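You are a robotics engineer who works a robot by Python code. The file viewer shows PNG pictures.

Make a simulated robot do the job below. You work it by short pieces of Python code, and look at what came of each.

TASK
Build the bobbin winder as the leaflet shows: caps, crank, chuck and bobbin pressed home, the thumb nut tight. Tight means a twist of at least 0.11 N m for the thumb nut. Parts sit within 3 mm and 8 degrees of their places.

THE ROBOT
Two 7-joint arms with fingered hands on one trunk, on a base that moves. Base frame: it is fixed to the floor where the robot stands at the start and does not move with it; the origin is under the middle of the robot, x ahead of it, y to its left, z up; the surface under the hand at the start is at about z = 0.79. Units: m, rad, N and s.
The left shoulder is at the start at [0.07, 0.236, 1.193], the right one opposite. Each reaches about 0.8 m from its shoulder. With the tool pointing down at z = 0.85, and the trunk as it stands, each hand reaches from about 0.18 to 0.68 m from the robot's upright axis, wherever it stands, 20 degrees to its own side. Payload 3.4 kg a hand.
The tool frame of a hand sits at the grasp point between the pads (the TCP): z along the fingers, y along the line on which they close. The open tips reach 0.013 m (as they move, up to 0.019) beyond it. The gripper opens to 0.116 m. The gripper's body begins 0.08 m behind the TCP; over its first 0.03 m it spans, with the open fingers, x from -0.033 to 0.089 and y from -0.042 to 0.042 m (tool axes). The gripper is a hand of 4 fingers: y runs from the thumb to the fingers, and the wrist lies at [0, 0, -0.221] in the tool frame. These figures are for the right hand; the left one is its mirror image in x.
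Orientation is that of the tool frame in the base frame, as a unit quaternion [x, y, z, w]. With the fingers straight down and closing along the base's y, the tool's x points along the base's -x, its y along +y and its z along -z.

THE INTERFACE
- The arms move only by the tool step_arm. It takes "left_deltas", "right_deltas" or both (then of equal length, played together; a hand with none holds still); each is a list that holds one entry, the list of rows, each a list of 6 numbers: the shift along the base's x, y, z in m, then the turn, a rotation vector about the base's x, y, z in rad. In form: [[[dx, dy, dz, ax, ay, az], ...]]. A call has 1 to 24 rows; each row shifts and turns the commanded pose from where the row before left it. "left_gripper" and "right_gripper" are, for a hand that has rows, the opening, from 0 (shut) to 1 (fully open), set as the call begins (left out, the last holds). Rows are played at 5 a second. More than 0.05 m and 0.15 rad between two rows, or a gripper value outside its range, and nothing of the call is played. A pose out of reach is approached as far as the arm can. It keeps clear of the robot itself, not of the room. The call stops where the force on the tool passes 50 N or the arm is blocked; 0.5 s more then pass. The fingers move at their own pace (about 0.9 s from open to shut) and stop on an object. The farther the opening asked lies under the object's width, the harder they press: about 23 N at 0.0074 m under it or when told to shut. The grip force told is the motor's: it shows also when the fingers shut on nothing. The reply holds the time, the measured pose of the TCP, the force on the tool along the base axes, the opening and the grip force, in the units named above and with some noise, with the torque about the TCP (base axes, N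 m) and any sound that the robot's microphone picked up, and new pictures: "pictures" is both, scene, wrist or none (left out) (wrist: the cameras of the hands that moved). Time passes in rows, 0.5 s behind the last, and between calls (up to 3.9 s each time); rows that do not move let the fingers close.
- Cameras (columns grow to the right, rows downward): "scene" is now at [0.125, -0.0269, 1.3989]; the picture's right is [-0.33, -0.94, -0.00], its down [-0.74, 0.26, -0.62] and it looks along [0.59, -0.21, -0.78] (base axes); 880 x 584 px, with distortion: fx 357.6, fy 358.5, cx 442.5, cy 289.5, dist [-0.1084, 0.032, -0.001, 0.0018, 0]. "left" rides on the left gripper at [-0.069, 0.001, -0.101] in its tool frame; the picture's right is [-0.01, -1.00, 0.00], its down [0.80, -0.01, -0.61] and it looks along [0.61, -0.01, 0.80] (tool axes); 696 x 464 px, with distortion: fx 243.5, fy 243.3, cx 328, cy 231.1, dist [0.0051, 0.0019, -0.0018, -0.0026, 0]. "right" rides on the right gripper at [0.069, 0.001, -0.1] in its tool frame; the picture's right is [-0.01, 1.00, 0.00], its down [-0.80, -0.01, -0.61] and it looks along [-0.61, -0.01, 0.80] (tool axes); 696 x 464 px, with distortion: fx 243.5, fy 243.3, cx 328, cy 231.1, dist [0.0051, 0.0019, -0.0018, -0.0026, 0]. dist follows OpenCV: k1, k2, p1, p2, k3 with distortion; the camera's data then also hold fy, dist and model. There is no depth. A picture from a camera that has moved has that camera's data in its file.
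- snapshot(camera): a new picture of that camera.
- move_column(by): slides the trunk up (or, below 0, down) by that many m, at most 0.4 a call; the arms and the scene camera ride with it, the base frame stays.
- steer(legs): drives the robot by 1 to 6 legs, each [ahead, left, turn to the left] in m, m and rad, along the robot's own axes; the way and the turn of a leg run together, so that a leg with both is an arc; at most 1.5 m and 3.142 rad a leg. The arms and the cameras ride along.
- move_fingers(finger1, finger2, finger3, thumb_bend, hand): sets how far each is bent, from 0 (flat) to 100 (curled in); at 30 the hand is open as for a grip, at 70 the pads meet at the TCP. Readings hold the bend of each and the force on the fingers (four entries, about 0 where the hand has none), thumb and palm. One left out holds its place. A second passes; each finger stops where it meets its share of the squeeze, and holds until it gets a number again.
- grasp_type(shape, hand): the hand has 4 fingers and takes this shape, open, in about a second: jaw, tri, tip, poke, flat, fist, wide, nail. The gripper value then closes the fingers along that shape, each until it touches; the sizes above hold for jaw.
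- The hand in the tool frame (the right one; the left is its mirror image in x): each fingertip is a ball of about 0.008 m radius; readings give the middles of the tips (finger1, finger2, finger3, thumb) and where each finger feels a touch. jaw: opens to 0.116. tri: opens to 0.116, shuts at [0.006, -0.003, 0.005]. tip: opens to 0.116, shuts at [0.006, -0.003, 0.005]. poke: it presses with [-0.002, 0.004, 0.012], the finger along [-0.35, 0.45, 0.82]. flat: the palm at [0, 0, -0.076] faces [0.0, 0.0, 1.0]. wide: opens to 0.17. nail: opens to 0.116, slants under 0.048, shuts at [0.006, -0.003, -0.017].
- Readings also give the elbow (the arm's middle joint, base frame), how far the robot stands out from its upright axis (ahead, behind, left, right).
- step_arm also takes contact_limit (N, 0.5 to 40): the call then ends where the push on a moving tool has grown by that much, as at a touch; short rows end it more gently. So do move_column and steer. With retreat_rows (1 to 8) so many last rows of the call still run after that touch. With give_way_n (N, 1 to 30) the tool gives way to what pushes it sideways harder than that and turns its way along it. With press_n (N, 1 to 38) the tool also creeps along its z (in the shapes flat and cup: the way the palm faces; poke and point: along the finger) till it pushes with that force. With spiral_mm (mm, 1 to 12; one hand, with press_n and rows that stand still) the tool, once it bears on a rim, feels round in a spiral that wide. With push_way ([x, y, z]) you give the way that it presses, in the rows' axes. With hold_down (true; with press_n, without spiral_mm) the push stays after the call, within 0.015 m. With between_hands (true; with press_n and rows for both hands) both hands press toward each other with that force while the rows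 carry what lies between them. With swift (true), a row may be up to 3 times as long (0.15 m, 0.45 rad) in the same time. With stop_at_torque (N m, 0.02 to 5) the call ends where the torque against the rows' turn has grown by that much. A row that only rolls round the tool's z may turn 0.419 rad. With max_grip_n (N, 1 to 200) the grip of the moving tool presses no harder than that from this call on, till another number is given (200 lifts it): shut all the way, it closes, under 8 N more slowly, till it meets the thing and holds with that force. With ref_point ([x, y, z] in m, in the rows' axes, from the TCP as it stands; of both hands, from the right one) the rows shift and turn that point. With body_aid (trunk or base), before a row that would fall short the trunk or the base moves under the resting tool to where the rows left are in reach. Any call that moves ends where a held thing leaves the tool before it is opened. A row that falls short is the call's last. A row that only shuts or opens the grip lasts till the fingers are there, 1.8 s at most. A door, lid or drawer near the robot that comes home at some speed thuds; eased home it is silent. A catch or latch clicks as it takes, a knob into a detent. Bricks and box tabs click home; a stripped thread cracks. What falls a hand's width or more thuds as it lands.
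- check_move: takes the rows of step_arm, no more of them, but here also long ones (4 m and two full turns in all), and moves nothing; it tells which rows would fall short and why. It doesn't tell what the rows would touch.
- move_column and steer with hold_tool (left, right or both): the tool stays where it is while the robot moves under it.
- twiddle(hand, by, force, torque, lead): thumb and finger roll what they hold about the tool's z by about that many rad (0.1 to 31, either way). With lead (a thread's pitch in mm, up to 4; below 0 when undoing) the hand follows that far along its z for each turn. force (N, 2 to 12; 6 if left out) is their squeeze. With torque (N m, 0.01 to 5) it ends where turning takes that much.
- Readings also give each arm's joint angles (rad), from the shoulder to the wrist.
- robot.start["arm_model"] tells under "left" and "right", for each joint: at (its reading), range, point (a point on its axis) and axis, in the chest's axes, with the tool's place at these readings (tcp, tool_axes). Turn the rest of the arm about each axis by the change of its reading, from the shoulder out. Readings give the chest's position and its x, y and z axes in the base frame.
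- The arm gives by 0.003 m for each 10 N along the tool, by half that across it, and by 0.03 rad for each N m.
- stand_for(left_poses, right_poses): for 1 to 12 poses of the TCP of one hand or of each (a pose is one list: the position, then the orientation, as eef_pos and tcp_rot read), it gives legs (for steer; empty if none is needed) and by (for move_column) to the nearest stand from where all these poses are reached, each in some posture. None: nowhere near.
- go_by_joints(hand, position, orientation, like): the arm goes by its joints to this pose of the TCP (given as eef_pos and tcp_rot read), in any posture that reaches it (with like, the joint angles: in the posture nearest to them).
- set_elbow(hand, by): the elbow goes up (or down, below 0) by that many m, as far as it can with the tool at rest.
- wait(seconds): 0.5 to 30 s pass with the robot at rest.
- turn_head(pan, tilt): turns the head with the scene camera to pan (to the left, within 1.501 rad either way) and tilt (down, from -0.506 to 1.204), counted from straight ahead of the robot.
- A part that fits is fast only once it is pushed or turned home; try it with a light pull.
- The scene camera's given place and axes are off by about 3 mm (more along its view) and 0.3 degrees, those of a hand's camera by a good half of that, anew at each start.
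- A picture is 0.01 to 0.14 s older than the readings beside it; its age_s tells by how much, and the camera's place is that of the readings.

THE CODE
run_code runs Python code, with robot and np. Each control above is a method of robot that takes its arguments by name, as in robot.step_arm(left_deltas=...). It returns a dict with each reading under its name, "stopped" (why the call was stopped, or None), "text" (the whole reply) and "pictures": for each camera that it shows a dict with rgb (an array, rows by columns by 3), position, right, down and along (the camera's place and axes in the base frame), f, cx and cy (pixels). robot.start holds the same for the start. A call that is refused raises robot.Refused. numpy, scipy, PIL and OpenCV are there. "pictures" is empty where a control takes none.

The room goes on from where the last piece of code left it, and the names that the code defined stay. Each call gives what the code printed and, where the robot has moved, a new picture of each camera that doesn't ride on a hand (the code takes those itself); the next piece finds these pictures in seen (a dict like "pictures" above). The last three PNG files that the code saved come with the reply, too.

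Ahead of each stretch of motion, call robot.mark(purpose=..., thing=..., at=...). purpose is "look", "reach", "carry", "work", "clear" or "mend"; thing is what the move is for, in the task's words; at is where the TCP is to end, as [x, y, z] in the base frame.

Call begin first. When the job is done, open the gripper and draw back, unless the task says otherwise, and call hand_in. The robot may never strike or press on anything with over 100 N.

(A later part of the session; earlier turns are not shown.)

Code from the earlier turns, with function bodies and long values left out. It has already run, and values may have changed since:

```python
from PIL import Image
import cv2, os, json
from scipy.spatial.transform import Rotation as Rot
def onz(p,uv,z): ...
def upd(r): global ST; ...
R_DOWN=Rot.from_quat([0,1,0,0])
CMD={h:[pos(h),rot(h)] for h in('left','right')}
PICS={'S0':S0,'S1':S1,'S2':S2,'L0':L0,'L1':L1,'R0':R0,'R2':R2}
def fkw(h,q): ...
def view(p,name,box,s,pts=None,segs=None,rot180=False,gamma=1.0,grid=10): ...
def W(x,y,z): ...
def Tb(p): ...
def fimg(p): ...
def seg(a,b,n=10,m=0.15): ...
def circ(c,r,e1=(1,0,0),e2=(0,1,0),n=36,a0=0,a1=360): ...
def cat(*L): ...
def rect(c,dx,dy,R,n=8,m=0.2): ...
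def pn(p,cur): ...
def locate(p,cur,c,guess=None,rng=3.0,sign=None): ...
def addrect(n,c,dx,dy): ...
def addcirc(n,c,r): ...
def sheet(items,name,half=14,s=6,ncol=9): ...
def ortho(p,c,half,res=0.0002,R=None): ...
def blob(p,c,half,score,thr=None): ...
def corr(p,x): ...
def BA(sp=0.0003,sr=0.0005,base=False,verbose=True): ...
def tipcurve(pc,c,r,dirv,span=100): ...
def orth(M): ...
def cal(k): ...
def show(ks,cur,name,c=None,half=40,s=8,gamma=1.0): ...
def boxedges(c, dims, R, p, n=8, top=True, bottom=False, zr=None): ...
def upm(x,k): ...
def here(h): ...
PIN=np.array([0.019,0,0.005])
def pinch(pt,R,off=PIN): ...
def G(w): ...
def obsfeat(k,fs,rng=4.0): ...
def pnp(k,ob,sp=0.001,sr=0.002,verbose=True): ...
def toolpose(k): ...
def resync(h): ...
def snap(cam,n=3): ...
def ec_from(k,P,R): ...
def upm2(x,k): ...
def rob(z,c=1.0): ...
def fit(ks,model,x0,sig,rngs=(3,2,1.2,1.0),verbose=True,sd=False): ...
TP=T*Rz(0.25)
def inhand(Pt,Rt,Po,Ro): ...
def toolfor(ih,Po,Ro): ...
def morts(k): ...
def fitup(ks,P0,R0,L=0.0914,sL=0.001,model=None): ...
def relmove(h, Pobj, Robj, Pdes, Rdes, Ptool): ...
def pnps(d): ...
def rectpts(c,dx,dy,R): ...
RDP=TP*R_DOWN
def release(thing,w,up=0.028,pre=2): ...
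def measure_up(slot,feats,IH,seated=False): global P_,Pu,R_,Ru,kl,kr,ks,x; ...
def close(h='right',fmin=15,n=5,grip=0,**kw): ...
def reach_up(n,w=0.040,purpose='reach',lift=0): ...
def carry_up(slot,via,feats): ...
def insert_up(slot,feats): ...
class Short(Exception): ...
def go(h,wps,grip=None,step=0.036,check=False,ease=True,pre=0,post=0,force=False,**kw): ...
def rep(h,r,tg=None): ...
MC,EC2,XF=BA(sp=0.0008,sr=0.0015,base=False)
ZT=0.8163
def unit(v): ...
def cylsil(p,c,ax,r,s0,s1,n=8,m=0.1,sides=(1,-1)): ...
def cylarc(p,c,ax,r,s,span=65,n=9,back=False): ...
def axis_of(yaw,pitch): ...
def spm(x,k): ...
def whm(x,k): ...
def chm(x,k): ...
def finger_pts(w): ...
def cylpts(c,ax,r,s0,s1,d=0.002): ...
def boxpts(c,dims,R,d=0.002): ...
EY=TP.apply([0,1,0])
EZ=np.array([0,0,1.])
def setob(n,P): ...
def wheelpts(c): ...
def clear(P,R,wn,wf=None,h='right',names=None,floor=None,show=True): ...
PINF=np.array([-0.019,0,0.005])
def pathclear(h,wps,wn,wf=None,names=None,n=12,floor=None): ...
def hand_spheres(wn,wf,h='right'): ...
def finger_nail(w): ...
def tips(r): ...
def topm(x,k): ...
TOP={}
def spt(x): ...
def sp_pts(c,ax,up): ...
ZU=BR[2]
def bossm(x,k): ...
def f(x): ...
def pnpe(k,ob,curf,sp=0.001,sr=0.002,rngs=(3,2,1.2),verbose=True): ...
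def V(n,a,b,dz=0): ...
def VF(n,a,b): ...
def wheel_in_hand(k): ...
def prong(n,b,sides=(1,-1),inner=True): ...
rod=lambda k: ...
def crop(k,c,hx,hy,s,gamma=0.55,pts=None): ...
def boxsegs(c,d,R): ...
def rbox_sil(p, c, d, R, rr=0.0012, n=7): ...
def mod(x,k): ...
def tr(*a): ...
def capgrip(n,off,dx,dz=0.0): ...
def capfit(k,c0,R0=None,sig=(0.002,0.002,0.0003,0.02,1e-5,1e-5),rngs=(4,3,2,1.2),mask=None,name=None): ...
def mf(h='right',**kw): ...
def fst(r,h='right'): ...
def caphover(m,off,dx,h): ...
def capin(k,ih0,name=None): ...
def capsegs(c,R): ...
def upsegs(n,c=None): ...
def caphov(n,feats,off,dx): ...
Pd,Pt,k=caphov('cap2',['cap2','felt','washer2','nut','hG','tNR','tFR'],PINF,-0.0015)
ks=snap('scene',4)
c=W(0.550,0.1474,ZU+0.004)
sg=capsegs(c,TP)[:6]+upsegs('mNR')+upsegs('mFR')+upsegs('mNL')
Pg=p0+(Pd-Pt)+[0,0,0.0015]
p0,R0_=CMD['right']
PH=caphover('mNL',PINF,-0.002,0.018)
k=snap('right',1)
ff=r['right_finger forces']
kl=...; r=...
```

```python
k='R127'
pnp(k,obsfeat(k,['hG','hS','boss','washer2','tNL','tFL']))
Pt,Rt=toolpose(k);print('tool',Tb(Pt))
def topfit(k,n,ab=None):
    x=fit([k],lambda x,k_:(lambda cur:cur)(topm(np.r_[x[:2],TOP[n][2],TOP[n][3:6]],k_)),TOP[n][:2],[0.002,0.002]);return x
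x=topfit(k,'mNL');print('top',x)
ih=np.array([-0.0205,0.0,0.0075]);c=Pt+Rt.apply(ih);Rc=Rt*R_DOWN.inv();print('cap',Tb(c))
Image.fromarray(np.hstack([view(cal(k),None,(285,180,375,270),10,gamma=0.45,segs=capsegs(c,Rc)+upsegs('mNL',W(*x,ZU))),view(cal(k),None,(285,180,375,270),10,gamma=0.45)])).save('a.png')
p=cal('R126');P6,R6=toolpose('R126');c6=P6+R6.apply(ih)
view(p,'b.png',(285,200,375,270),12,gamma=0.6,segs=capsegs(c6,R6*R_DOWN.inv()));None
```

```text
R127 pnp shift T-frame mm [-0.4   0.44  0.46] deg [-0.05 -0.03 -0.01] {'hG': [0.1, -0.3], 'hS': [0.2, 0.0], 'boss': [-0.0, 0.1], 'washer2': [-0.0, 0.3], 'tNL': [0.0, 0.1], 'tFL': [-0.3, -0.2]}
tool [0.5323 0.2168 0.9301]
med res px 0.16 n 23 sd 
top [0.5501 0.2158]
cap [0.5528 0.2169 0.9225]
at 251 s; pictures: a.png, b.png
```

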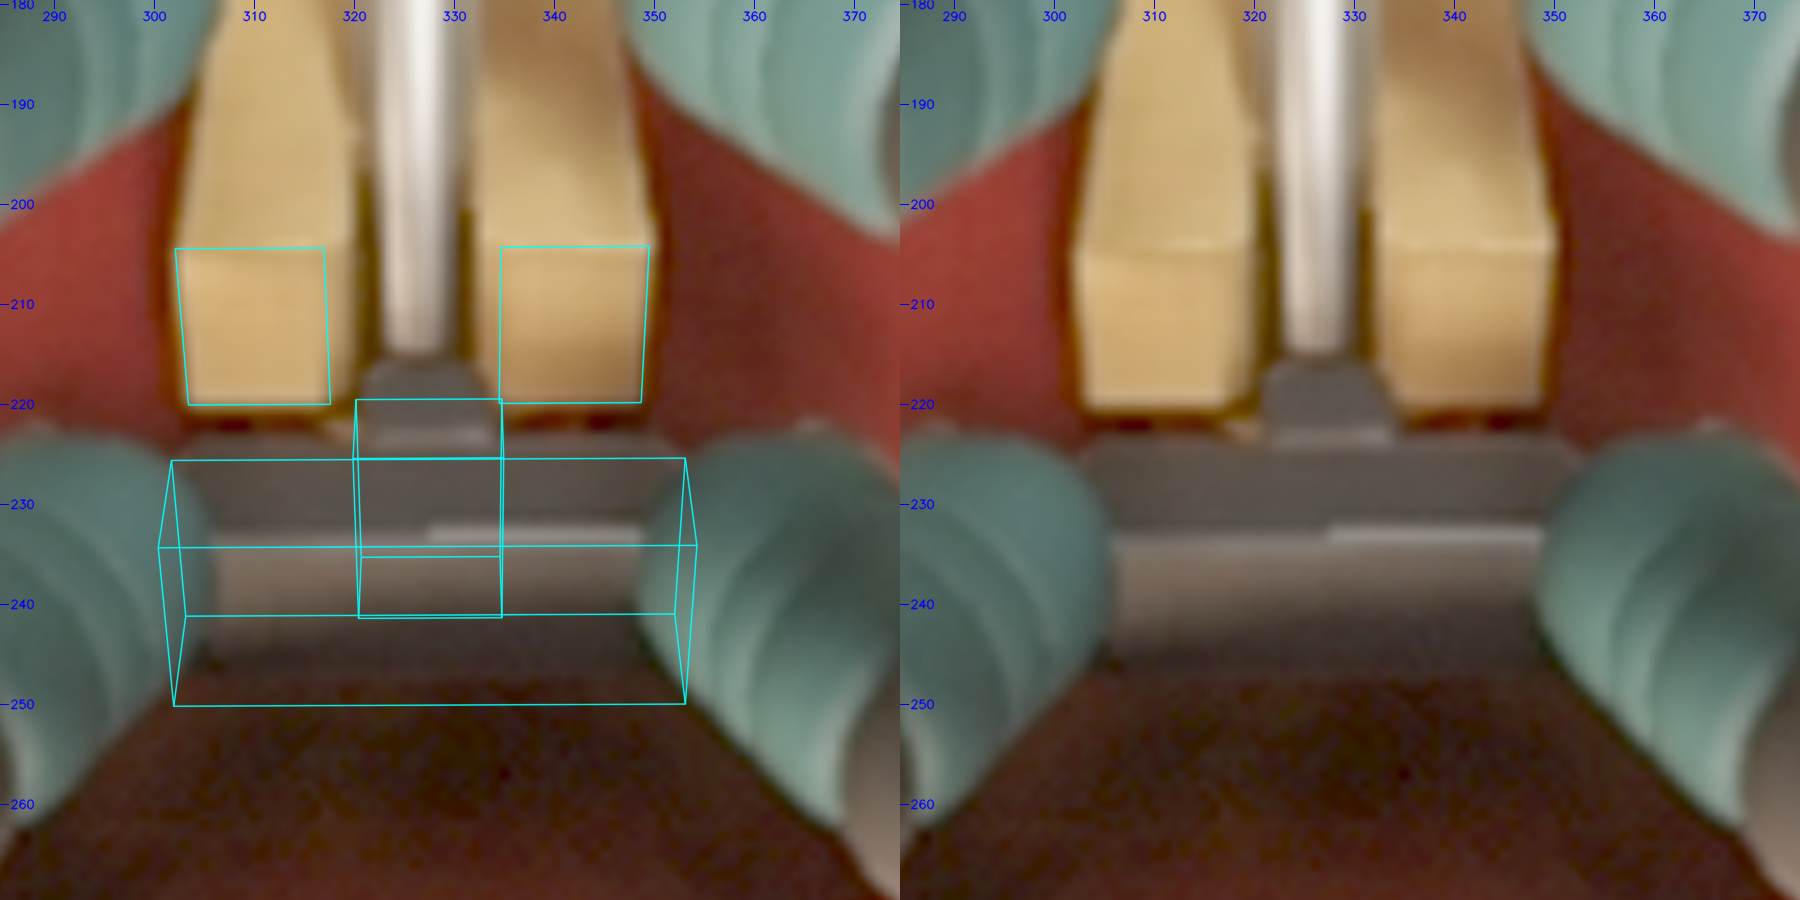

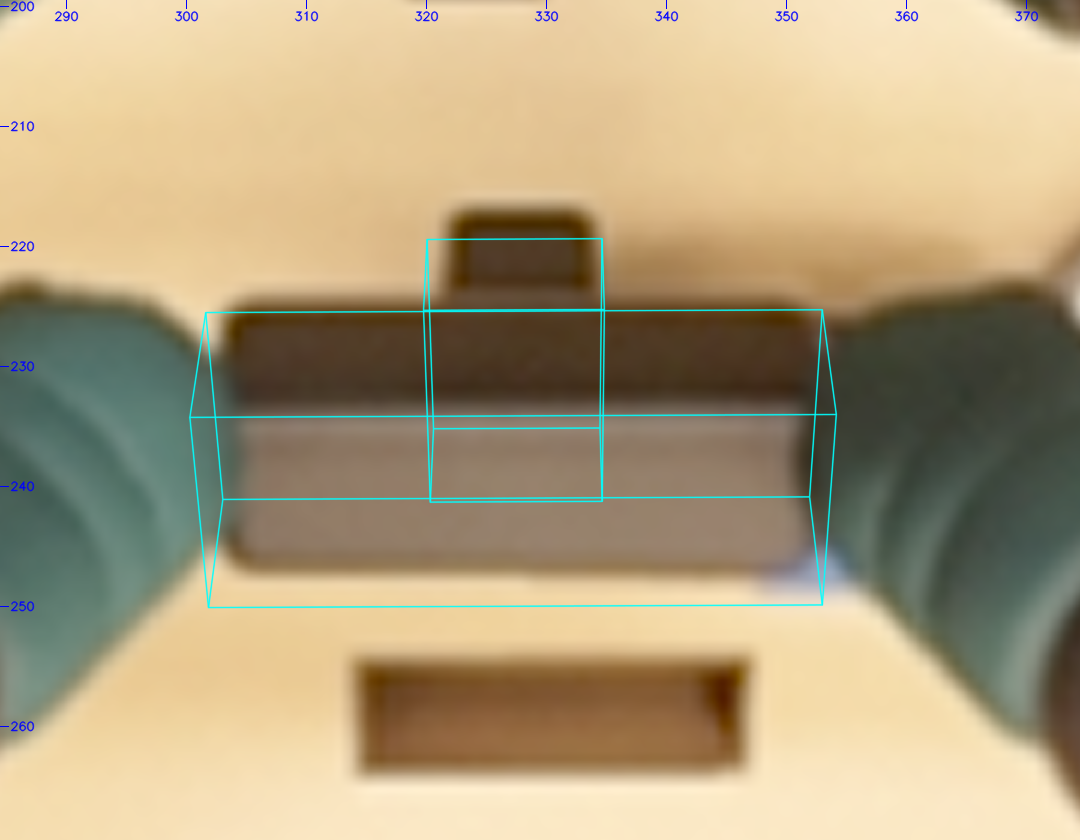

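```python
p0,R0_=CMD['right']
ih=np.array([-0.0197,-0.0005,0.0068])
Rn=Rot.from_rotvec(EY*np.radians(-3))*RDP
cc=p0+RDP.apply(ih)+W(-0.0019,-0.0008,0)
Pa=cc+[0,0,-0.007]-Rn.apply(ih);Pe=cc+[0,0,-0.023]-Rn.apply(ih)
robot.mark(purpose='work',thing='cap',at=Pe.tolist())
r=go('right',[(Pa,Rn,0.004),(Pe,Rn,0.002)],ease=False,contact_limit=12);fst(r)
k=snap('right',2);kl=snap('left',2)
pnp(k,obsfeat(k,['hG','hS','boss','washer2','tNL','tFL']))
Pt,Rt=toolpose(k);print('tool',Tb(Pt),'cap',Tb(Pt+Rt.apply(ih)))
Image.fromarray(np.hstack([view(cal(k),None,(280,180,380,280),9,gamma=0.5),view(cal(kl),None,(350,250,450,350),9)])).save('a.png')
```

```text
[254.3] r cmd=[0.5275 0.2159 0.9064] read-cmd=[0.7 0.6 6.4] cam-cmd=[1.7 1.4 7.6] rot=[ 0.2 -0.2 -0.1] F'=[ 0.2 -1.   3.6] Tq'=[-0.01 -0.08  0.  ] w=0.0189 ff=[0.1, 25.5, 26.3, 0.1, 0.0, 0.1] stop=stopped in row 12 (right hand): the force on the tool changed by as mu heard: snap
[254.3] tip w=0.0189 gf=0.0 bend=[64.0, 62.0, 62.0, 64.0] ff=[0.1, 25.5, 26.3, 0.1, 0.0, 0.1] F'=[ 0.2 -1.   3.6] tips=[[19.4, 17.7, 4.9], [-18.5, 20.0, 4.4], [-19.2, -20.8, 5.3], [18.0, -17.2, 5.1]] touch=[None, [-0.0198, 0.0148, 0.0053], [-0.0194, -0.0153, 0.0049], None]
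R129 pnp shift T-frame mm [-1.13 -0.85  0.52] deg [-0.04  0.02  0.05] {'hG': [-0.1, -0.4], 'hS': [-0.6, 1.2], 'boss': [0.1, -0.0], 'washer2': [0.0, 0.1], 'tNL': [0.2, -0.1], 'tFL': [0.1, 0.1]}
tool [0.528  0.2165 0.9145] cap [0.5481 0.2161 0.9088]
at 254 s; pictures: scene, a.png
```

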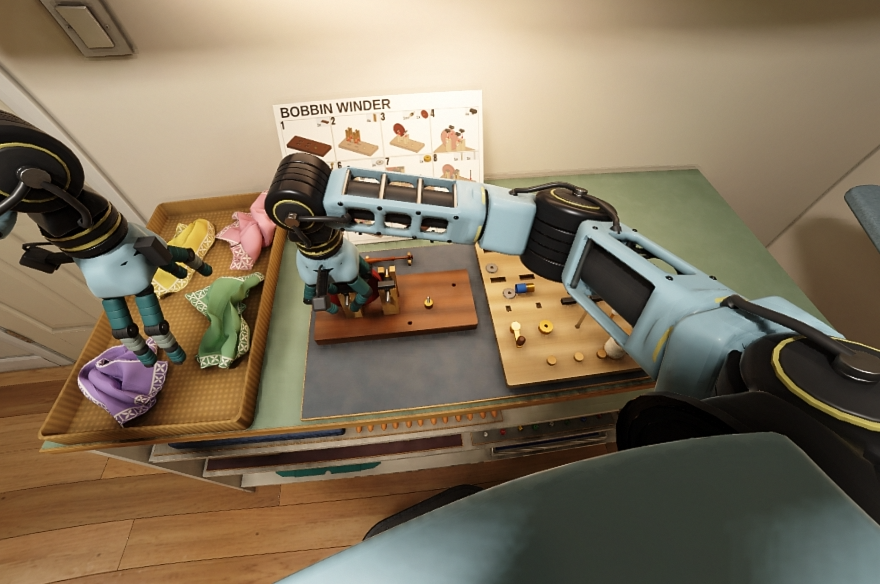

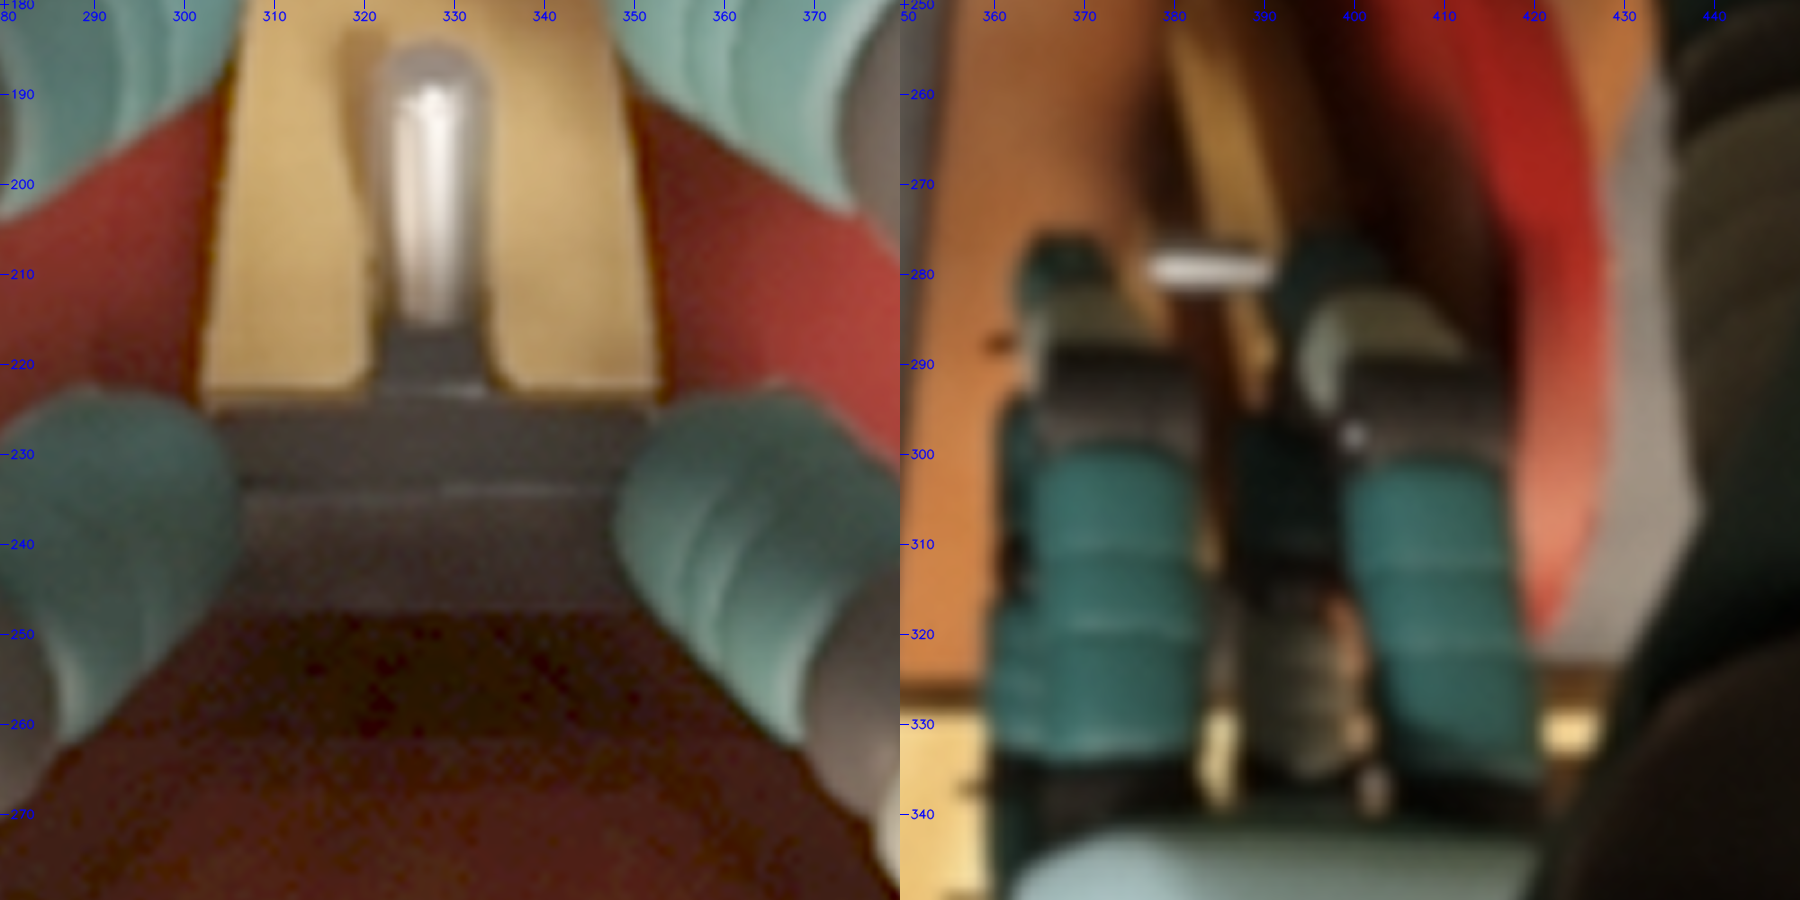

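```python
for n,m in(('cap1','mNR'),('cap2','mNL')):
    setob(n,boxpts(W(0.550,TOP[m][1],ZU+0.0065),(0.012,0.03,0.009),TP))
p0,R0_=CMD['right']
up=p0+W(-0.004,0,0.022)
robot.mark(purpose='clear',thing='cap',at=up.tolist())
r=go('right',[(p0+W(-0.0005,0,0.004),R0_,0.004),(up,RDP,0.012)],grip=G(0.044),pre=2,ease=False)
PH=capgrip('cap3',PIN,0.0015,0.022)
wps=[(W(0.524,0.06,0.945),RDP,0.04),(W(0.555,-0.165,0.895),RDP,0.042),(PH,RDP,0.025)]
print(pathclear('right',wps,0.044,names=['wheel','pin','gpin','crank','stud','spool','cap1','cap2']))
robot.mark(purpose='reach',thing='cap',at=PH.tolist())
r=go('right',wps,post=1)
Pd,Pt,k=caphov('cap3',['cap3','cap4','washer2','tNR','tFR','tFL'],PIN,0.0015);print('move',Tb(Pd-Pt))
```

```text
[257.7] r cmd=[0.5247 0.2169 0.9354] read-cmd=[-0.7 -0.4 -0.9] cam-cmd=[-0.6 -0.9 -1.8] rot=[-0.   0.4 -0.1] F'=[-0.   0.1 -0.1] Tq'=[-0.03  0.02 -0.04] w=0.0436 ff=[0.1, 0.0, 0.0, 0.0, 0.0, 0.1] stop=None
{'wheel': 11.1, 'cap2': 12.8, 'cap1': 13.7}
[262.1] r cmd=[ 0.5558 -0.1941  0.8513] read-cmd=[-0.9 -1.2 -1.2] cam-cmd=[ 1.6  0.2 -0.8] rot=[-0.1  0.5  0. ] F'=[ 1.1  0.4 -0.9] Tq'=[-0.02  0.02 -0.02] w=0.0443 ff=[0.1, 0.0, 0.1, 0.1, 0.1, 0.1] stop=None
R131 pnp shift T-frame mm [-2.18 -0.27  1.67] deg [-0.08  0.03  0.04] {'cap3': [0.2, 0.3], 'cap4': [-5.8, -3.4], 'washer2': [-2.1, -4.0], 'tNR': [0.1, 1.2], 'tFR': [0.2, 0.6], 'tFL': [4.2, -0.4]}
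med res px 0.07 n 40 sd 
cap [ 0.5349 -0.1937  0.8204] [-0.    -0.     0.372] tool [ 0.5551 -0.1943  0.8521]
move [ 0.0003  0.0007 -0.0228]
at 262 s; pictures: scene, a.png, b.png
```

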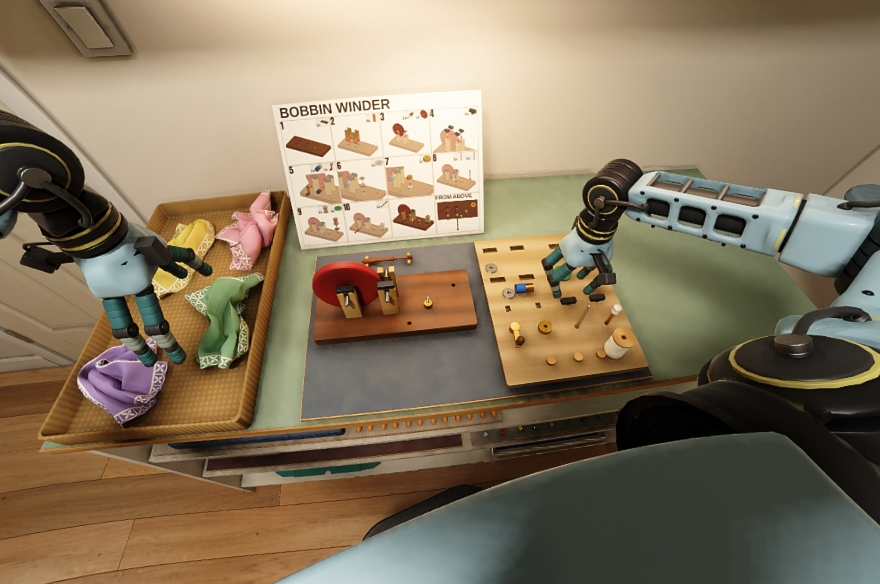

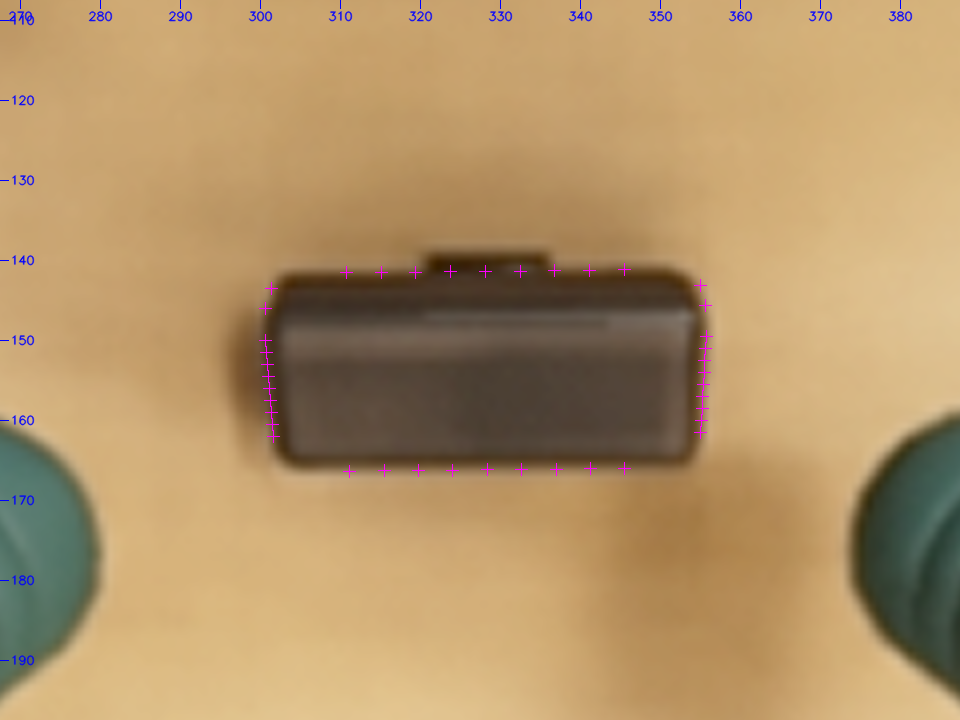

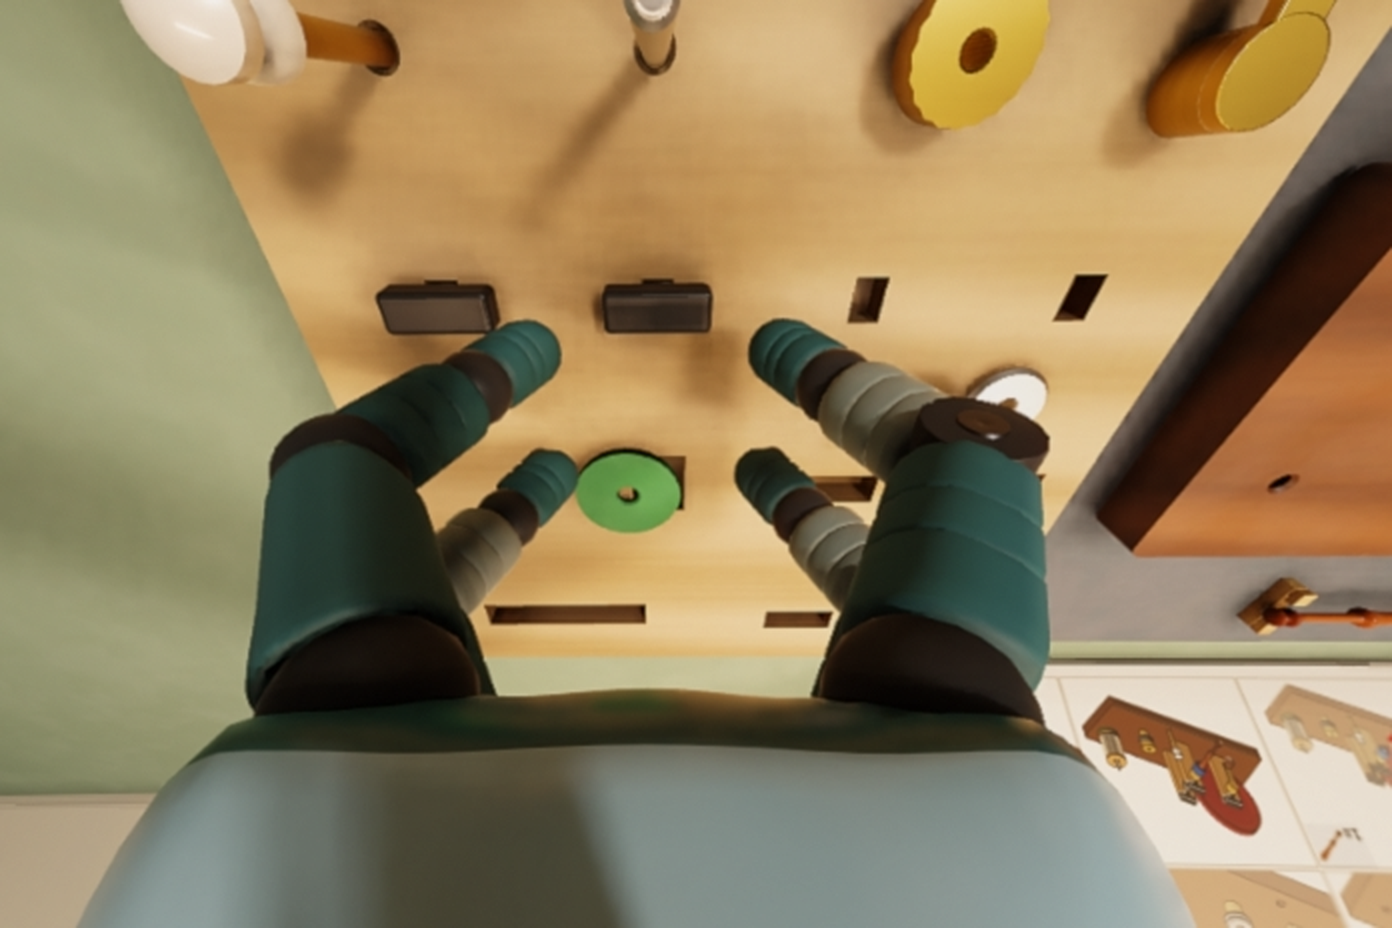

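```python
k=snap('right',2);ks=snap('scene',2);kl=snap('left',2)
pnp(k,obsfeat(k,['cap3','tNR','tFR']))
p=cal(k);print('felt now',Tb(onz(p,(314.5,245.5),ZT+0.003)))
ims=[]
for kk in('R100','R121','R124','R125','R126',k):
    a,_=ortho(cal(kk),W(0.58,-0.21,ZT+0.002),(0.08,0.1),0.0004);a=a.copy();cv2.putText(a,kk,(5,20),0,0.7,(0,0,255),2);ims.append(a)
Image.fromarray(np.vstack([np.hstack(ims[:3]),np.hstack(ims[3:])])).save('a.png')
Image.fromarray(np.hstack([view(cal('S123'),None,(500,230,640,350),6),view(cal(ks),None,(500,230,640,350),6)])).save('b.png')
Image.fromarray(np.hstack([view(cal(x_),None,(300,310,450,370),4) for x_ in('L122','L128',kl)])).save('c.png')
```

```text
R132 pnp shift T-frame mm [-2.02 -0.28  1.67] deg [ 0.04 -0.02  0.02] {'cap3': [-0.2, -0.3], 'tNR': [0.3, 0.2], 'tFR': [0.0, 0.1]}
felt now [ 0.603  -0.2036  0.8193]
at 262 s; pictures: a.png, b.png, c.png
```

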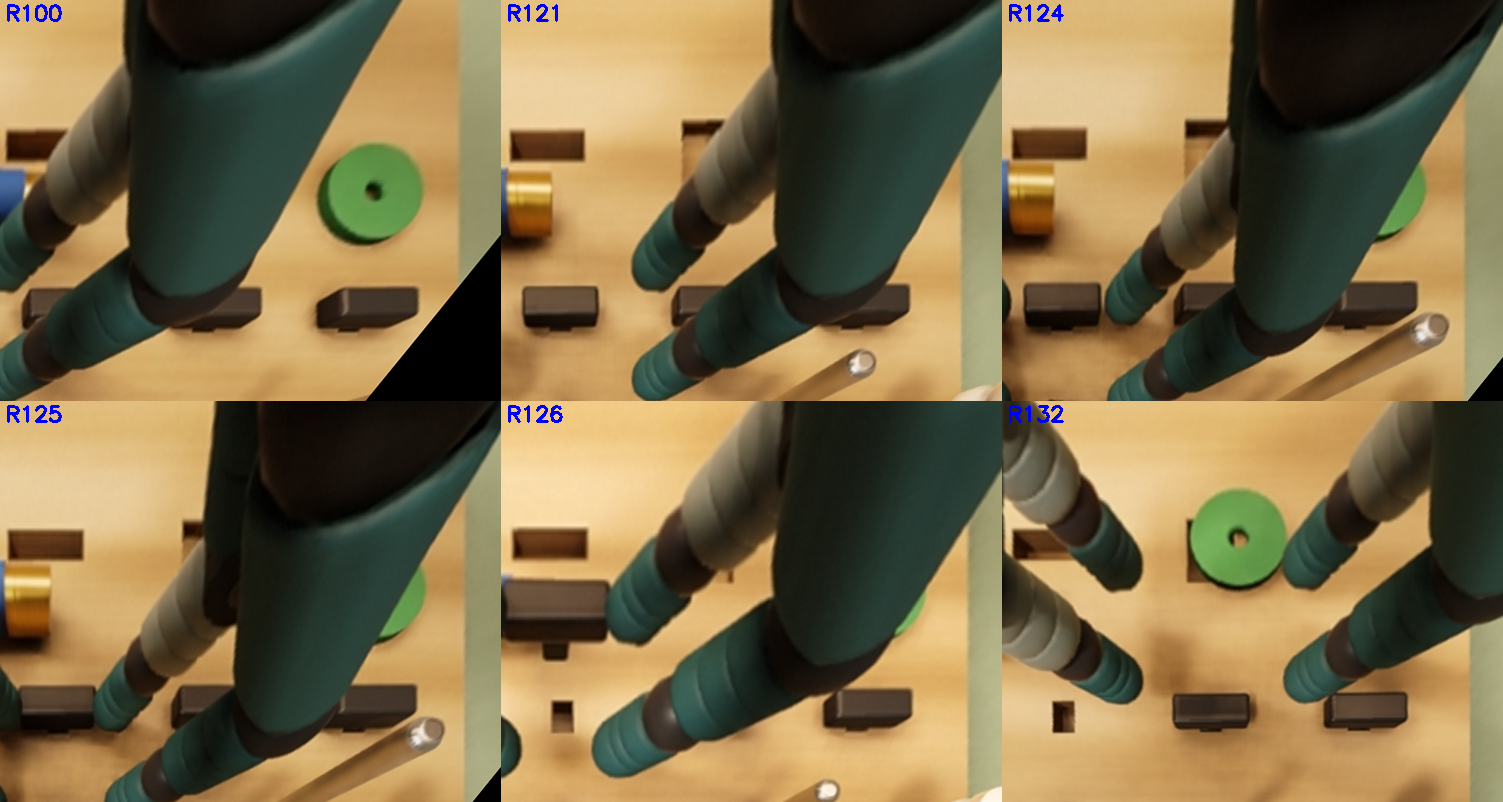

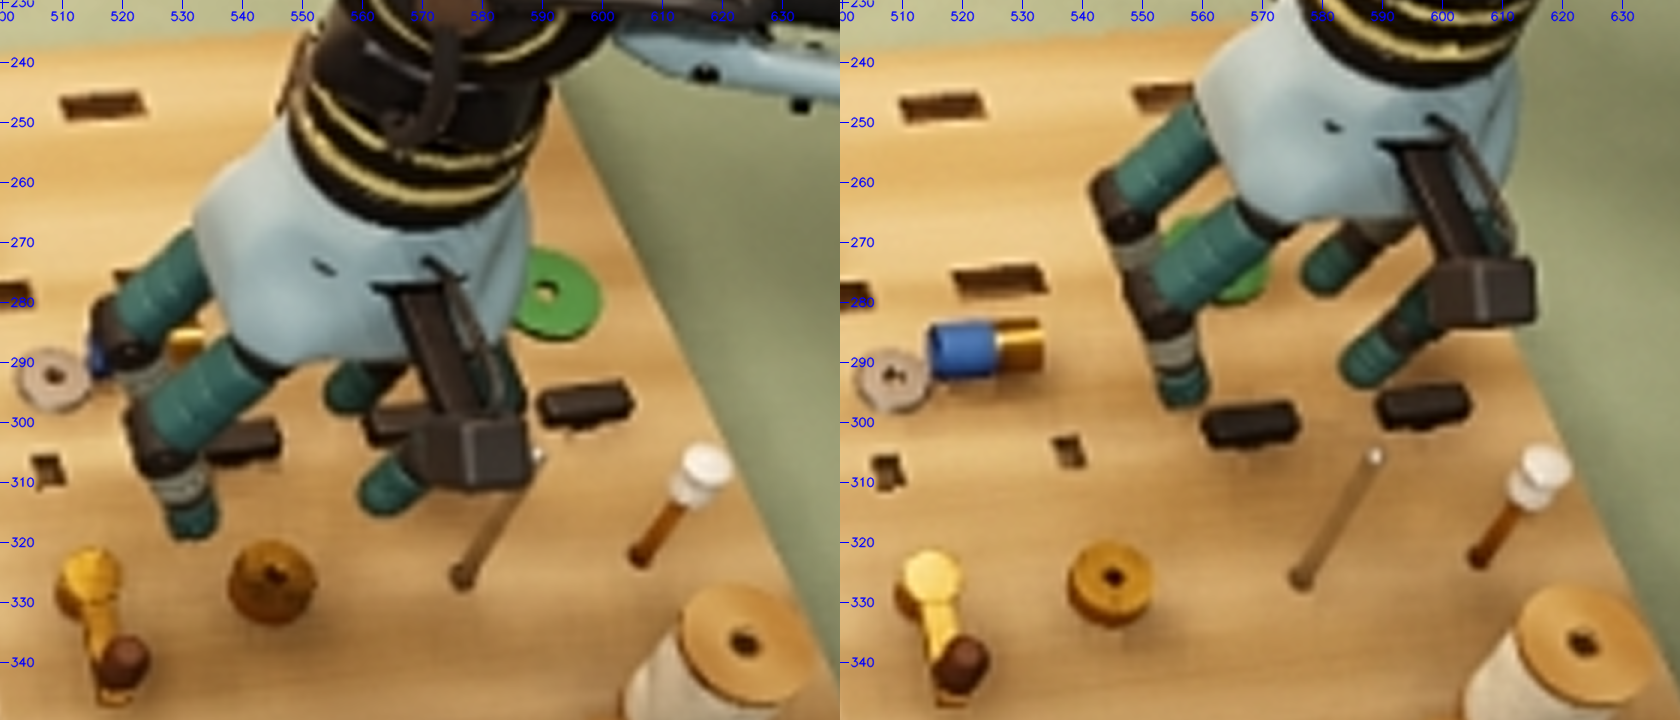

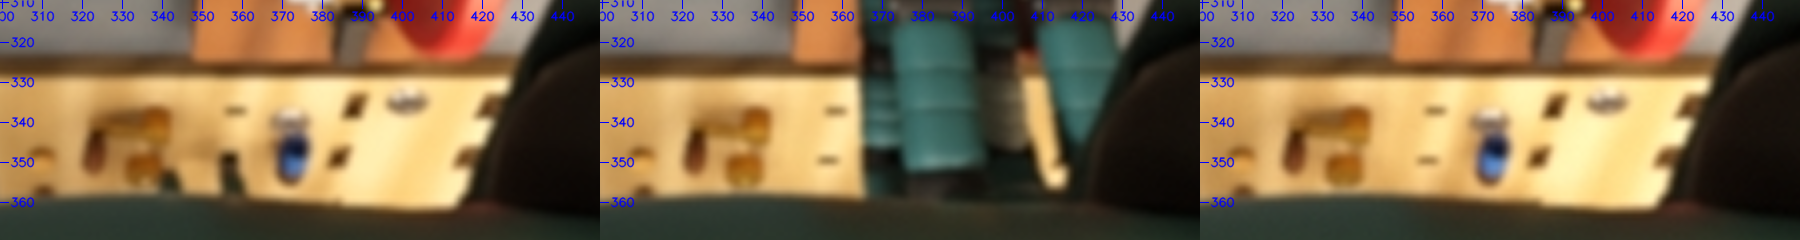

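```python
XF['felt']=W(0.603,-0.2036,0.8185);setob('felt',cylpts(W(0.603,-0.2036,0),EZ,0.0185,ZT,ZT+0.004))
def capget(Pd,Pt,feats):
    p0,R0_=CMD['right']
    Pg=p0+(Pd-Pt)+[0,0,0.0008]
    robot.mark(purpose='reach',thing='cap',at=Pg.tolist())
    r=go('right',[(Pg+[0,0,0.009],RDP,0.006),(Pg,RDP,0.003)],grip=G(0.037),ease=False,contact_limit=2.5);fst(r)
    k=snap('right',1);pnp(k,obsfeat(k,feats));Pt2=toolpose(k)[0];print('tool',Tb(Pt2),'want',Tb(Pd))
    return Pt2
Pt2=capget(Pd,Pt,['cap3','tNR','tFR'])
if Pt2[2]<0.8315:
    r=go('right',[],grip=G(0.018),pre=7);fst(r)
k=snap('right',1);view(cal(k),'b.png',(230,120,430,280),6,gamma=0.7);None
```

```text
[264.2] r cmd=[ 0.5561 -0.1934  0.8293] read-cmd=[-0.4 -0.9 -0.2] cam-cmd=[-1.5  0.1 -0. ] rot=[-0.   0.5 -0.1] F'=[ 0.4 -0.2 -0.3] Tq'=[0.01 0.02 0.01] w=0.0373 ff=[0.0, 0.1, 0.1, 0.0, 0.0, 0.1] stop=stopped in row 7 (right hand): the force on the tool changed by as muc
[264.2] tip w=0.0373 gf=0.0 bend=[57.0, 57.0, 57.0, 57.0] ff=[0.0, 0.1, 0.1, 0.0, 0.0, 0.1] F'=[ 0.4 -0.2 -0.3] tips=[[18.9, 27.3, 5.5], [-19.3, 26.6, 5.4], [-19.0, -26.1, 4.8], [18.5, -25.7, 4.4]] touch=None
R135 pnp shift T-frame mm [-1.12 -1.39  1.9 ] deg [ 0.03 -0.12 -0.03] {'cap3': [-0.0, -0.5], 'tNR': [-2.0, 0.4], 'tFR': [1.6, 0.3]}
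tool [ 0.5537 -0.1947  0.8313] want [ 0.5554 -0.1936  0.8293]
[266.0] r cmd=[ 0.5551 -0.1938  0.8292] read-cmd=[ 0.7 -0.7 -0.1] cam-cmd=[-0.3  0.3 -0. ] rot=[-0. -0.  0.] F'=[-0.1 -1.9  0.5] Tq'=[-0.03 -0.01  0.02] w=0.0215 ff=[12.3, 0.0, 0.0, 0.1, 13.3, 0.0] stop=None
[266.0] tip w=0.0215 gf=12.1 bend=[61.0, 72.0, 72.0, 62.0] ff=[12.3, 0.0, 0.0, 0.1, 13.3, 0.0] F'=[-0.1 -1.9  0.5] tips=[[18.8, 20.6, 5.3], [-19.9, 5.9, 0.1], [-18.8, -6.1, -0.4], [17.2, -18.8, 4.1]] touch=[[0.0192, 0.0158, 0.005], None, None, [0.0174, -0.0139, 0.0038]]
at 266 s; pictures: scene, b.png
```

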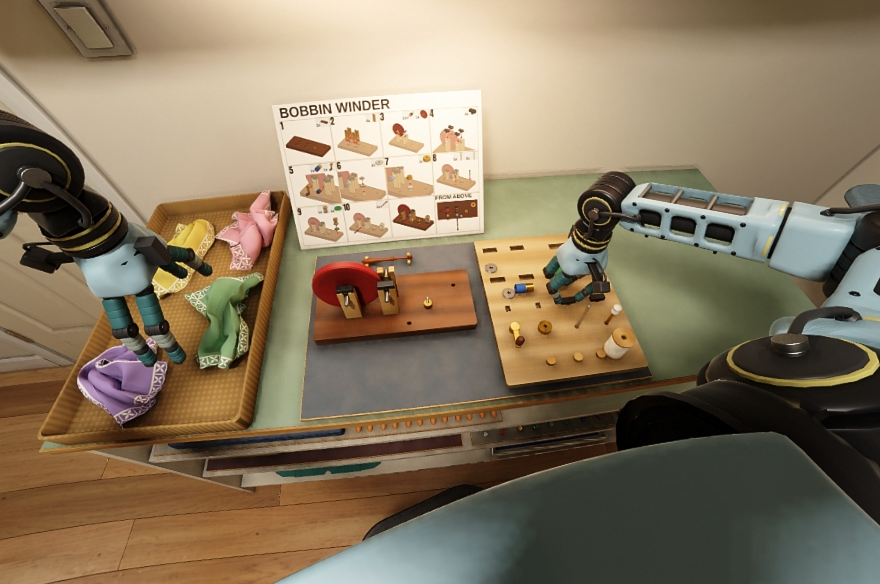

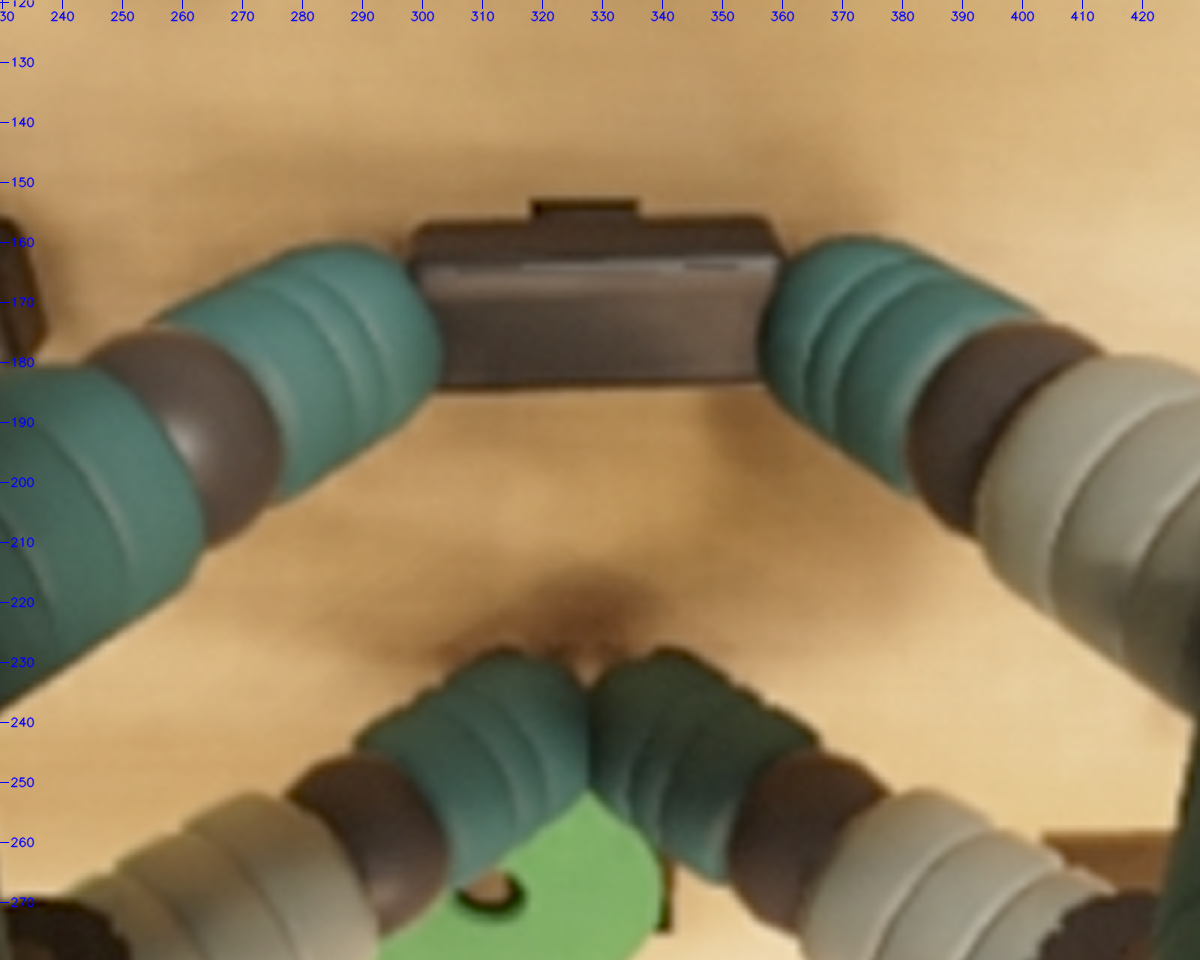

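```python
k=list(PICS)[-1]
def capin2(k,ih0,sigx=0.002):
    Pt,Rt=toolpose(k);c0=Pt+Rt.apply(ih0)
    c,Rc=capfit(k,c0,R0=Rt*R_DOWN.inv(),sig=(sigx,1e-5,1e-5,0.03,1e-5,1e-5),mask=lambda q:(np.abs(q[:,1])<0.012)&(np.abs(q[:,1])>0.005),rngs=(3,2,1.2))
    return Rt.inv().apply(c-Pt),c,Rc,Rt
p0,R0_=CMD['right']
PH=caphover('mFL',PIN,0.002,0.018)
robot.mark(purpose='carry',thing='cap',at=PH.tolist())
wps=[(p0+[0,0,0.014],RDP,0.005),(W(0.565,-0.17,0.885),RDP,0.03),(W(0.617,0.04,0.95),RDP,0.04),(PH+W(0.008,-0.02,0.012),RDP,0.04),(PH,RDP,0.01)]
print(pathclear('right',wps,0.027,0.0,names=['wheel','mNR','mFR','spin','stud','crank','pin','gpin','cap1','cap2']))
r=go('right',wps,post=1);fst(r)
kr=snap('right');kl=snap('left');print(kr,kl)
Image.fromarray(PICS[kr]['rgb']).resize((1392,928),Image.LANCZOS).save('b.png')
view(cal(kl),'c.png',(360,240,480,360),7);None
```

```text
{'wheel': 6.0}
[271.1] r cmd=[0.6097 0.2165 0.9304] read-cmd=[-0.4  1.2  0.6] cam-cmd=[2.2 0.8 1.5] rot=[-0.1 -0.1  0. ] F'=[0.1 0.  0.5] Tq'=[0.02 0.06 0.01] w=0.0219 ff=[12.9, 0.1, 0.1, 0.0, 13.0, 0.0] stop=None
[271.1] tip w=0.0219 gf=12.6 bend=[61.0, 72.0, 72.0, 62.0] ff=[12.9, 0.1, 0.1, 0.0, 13.0, 0.0] F'=[0.1 0.  0.5] tips=[[18.6, 20.7, 4.3], [-19.3, 6.6, -1.0], [-18.8, -6.1, -0.4], [17.2, -18.8, 4.1]] touch=[[0.0194, 0.0164, 0.0039], None, None, [0.0173, -0.0143, 0.0036]]
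R137 L138
at 271 s; pictures: scene, b.png, c.png
```

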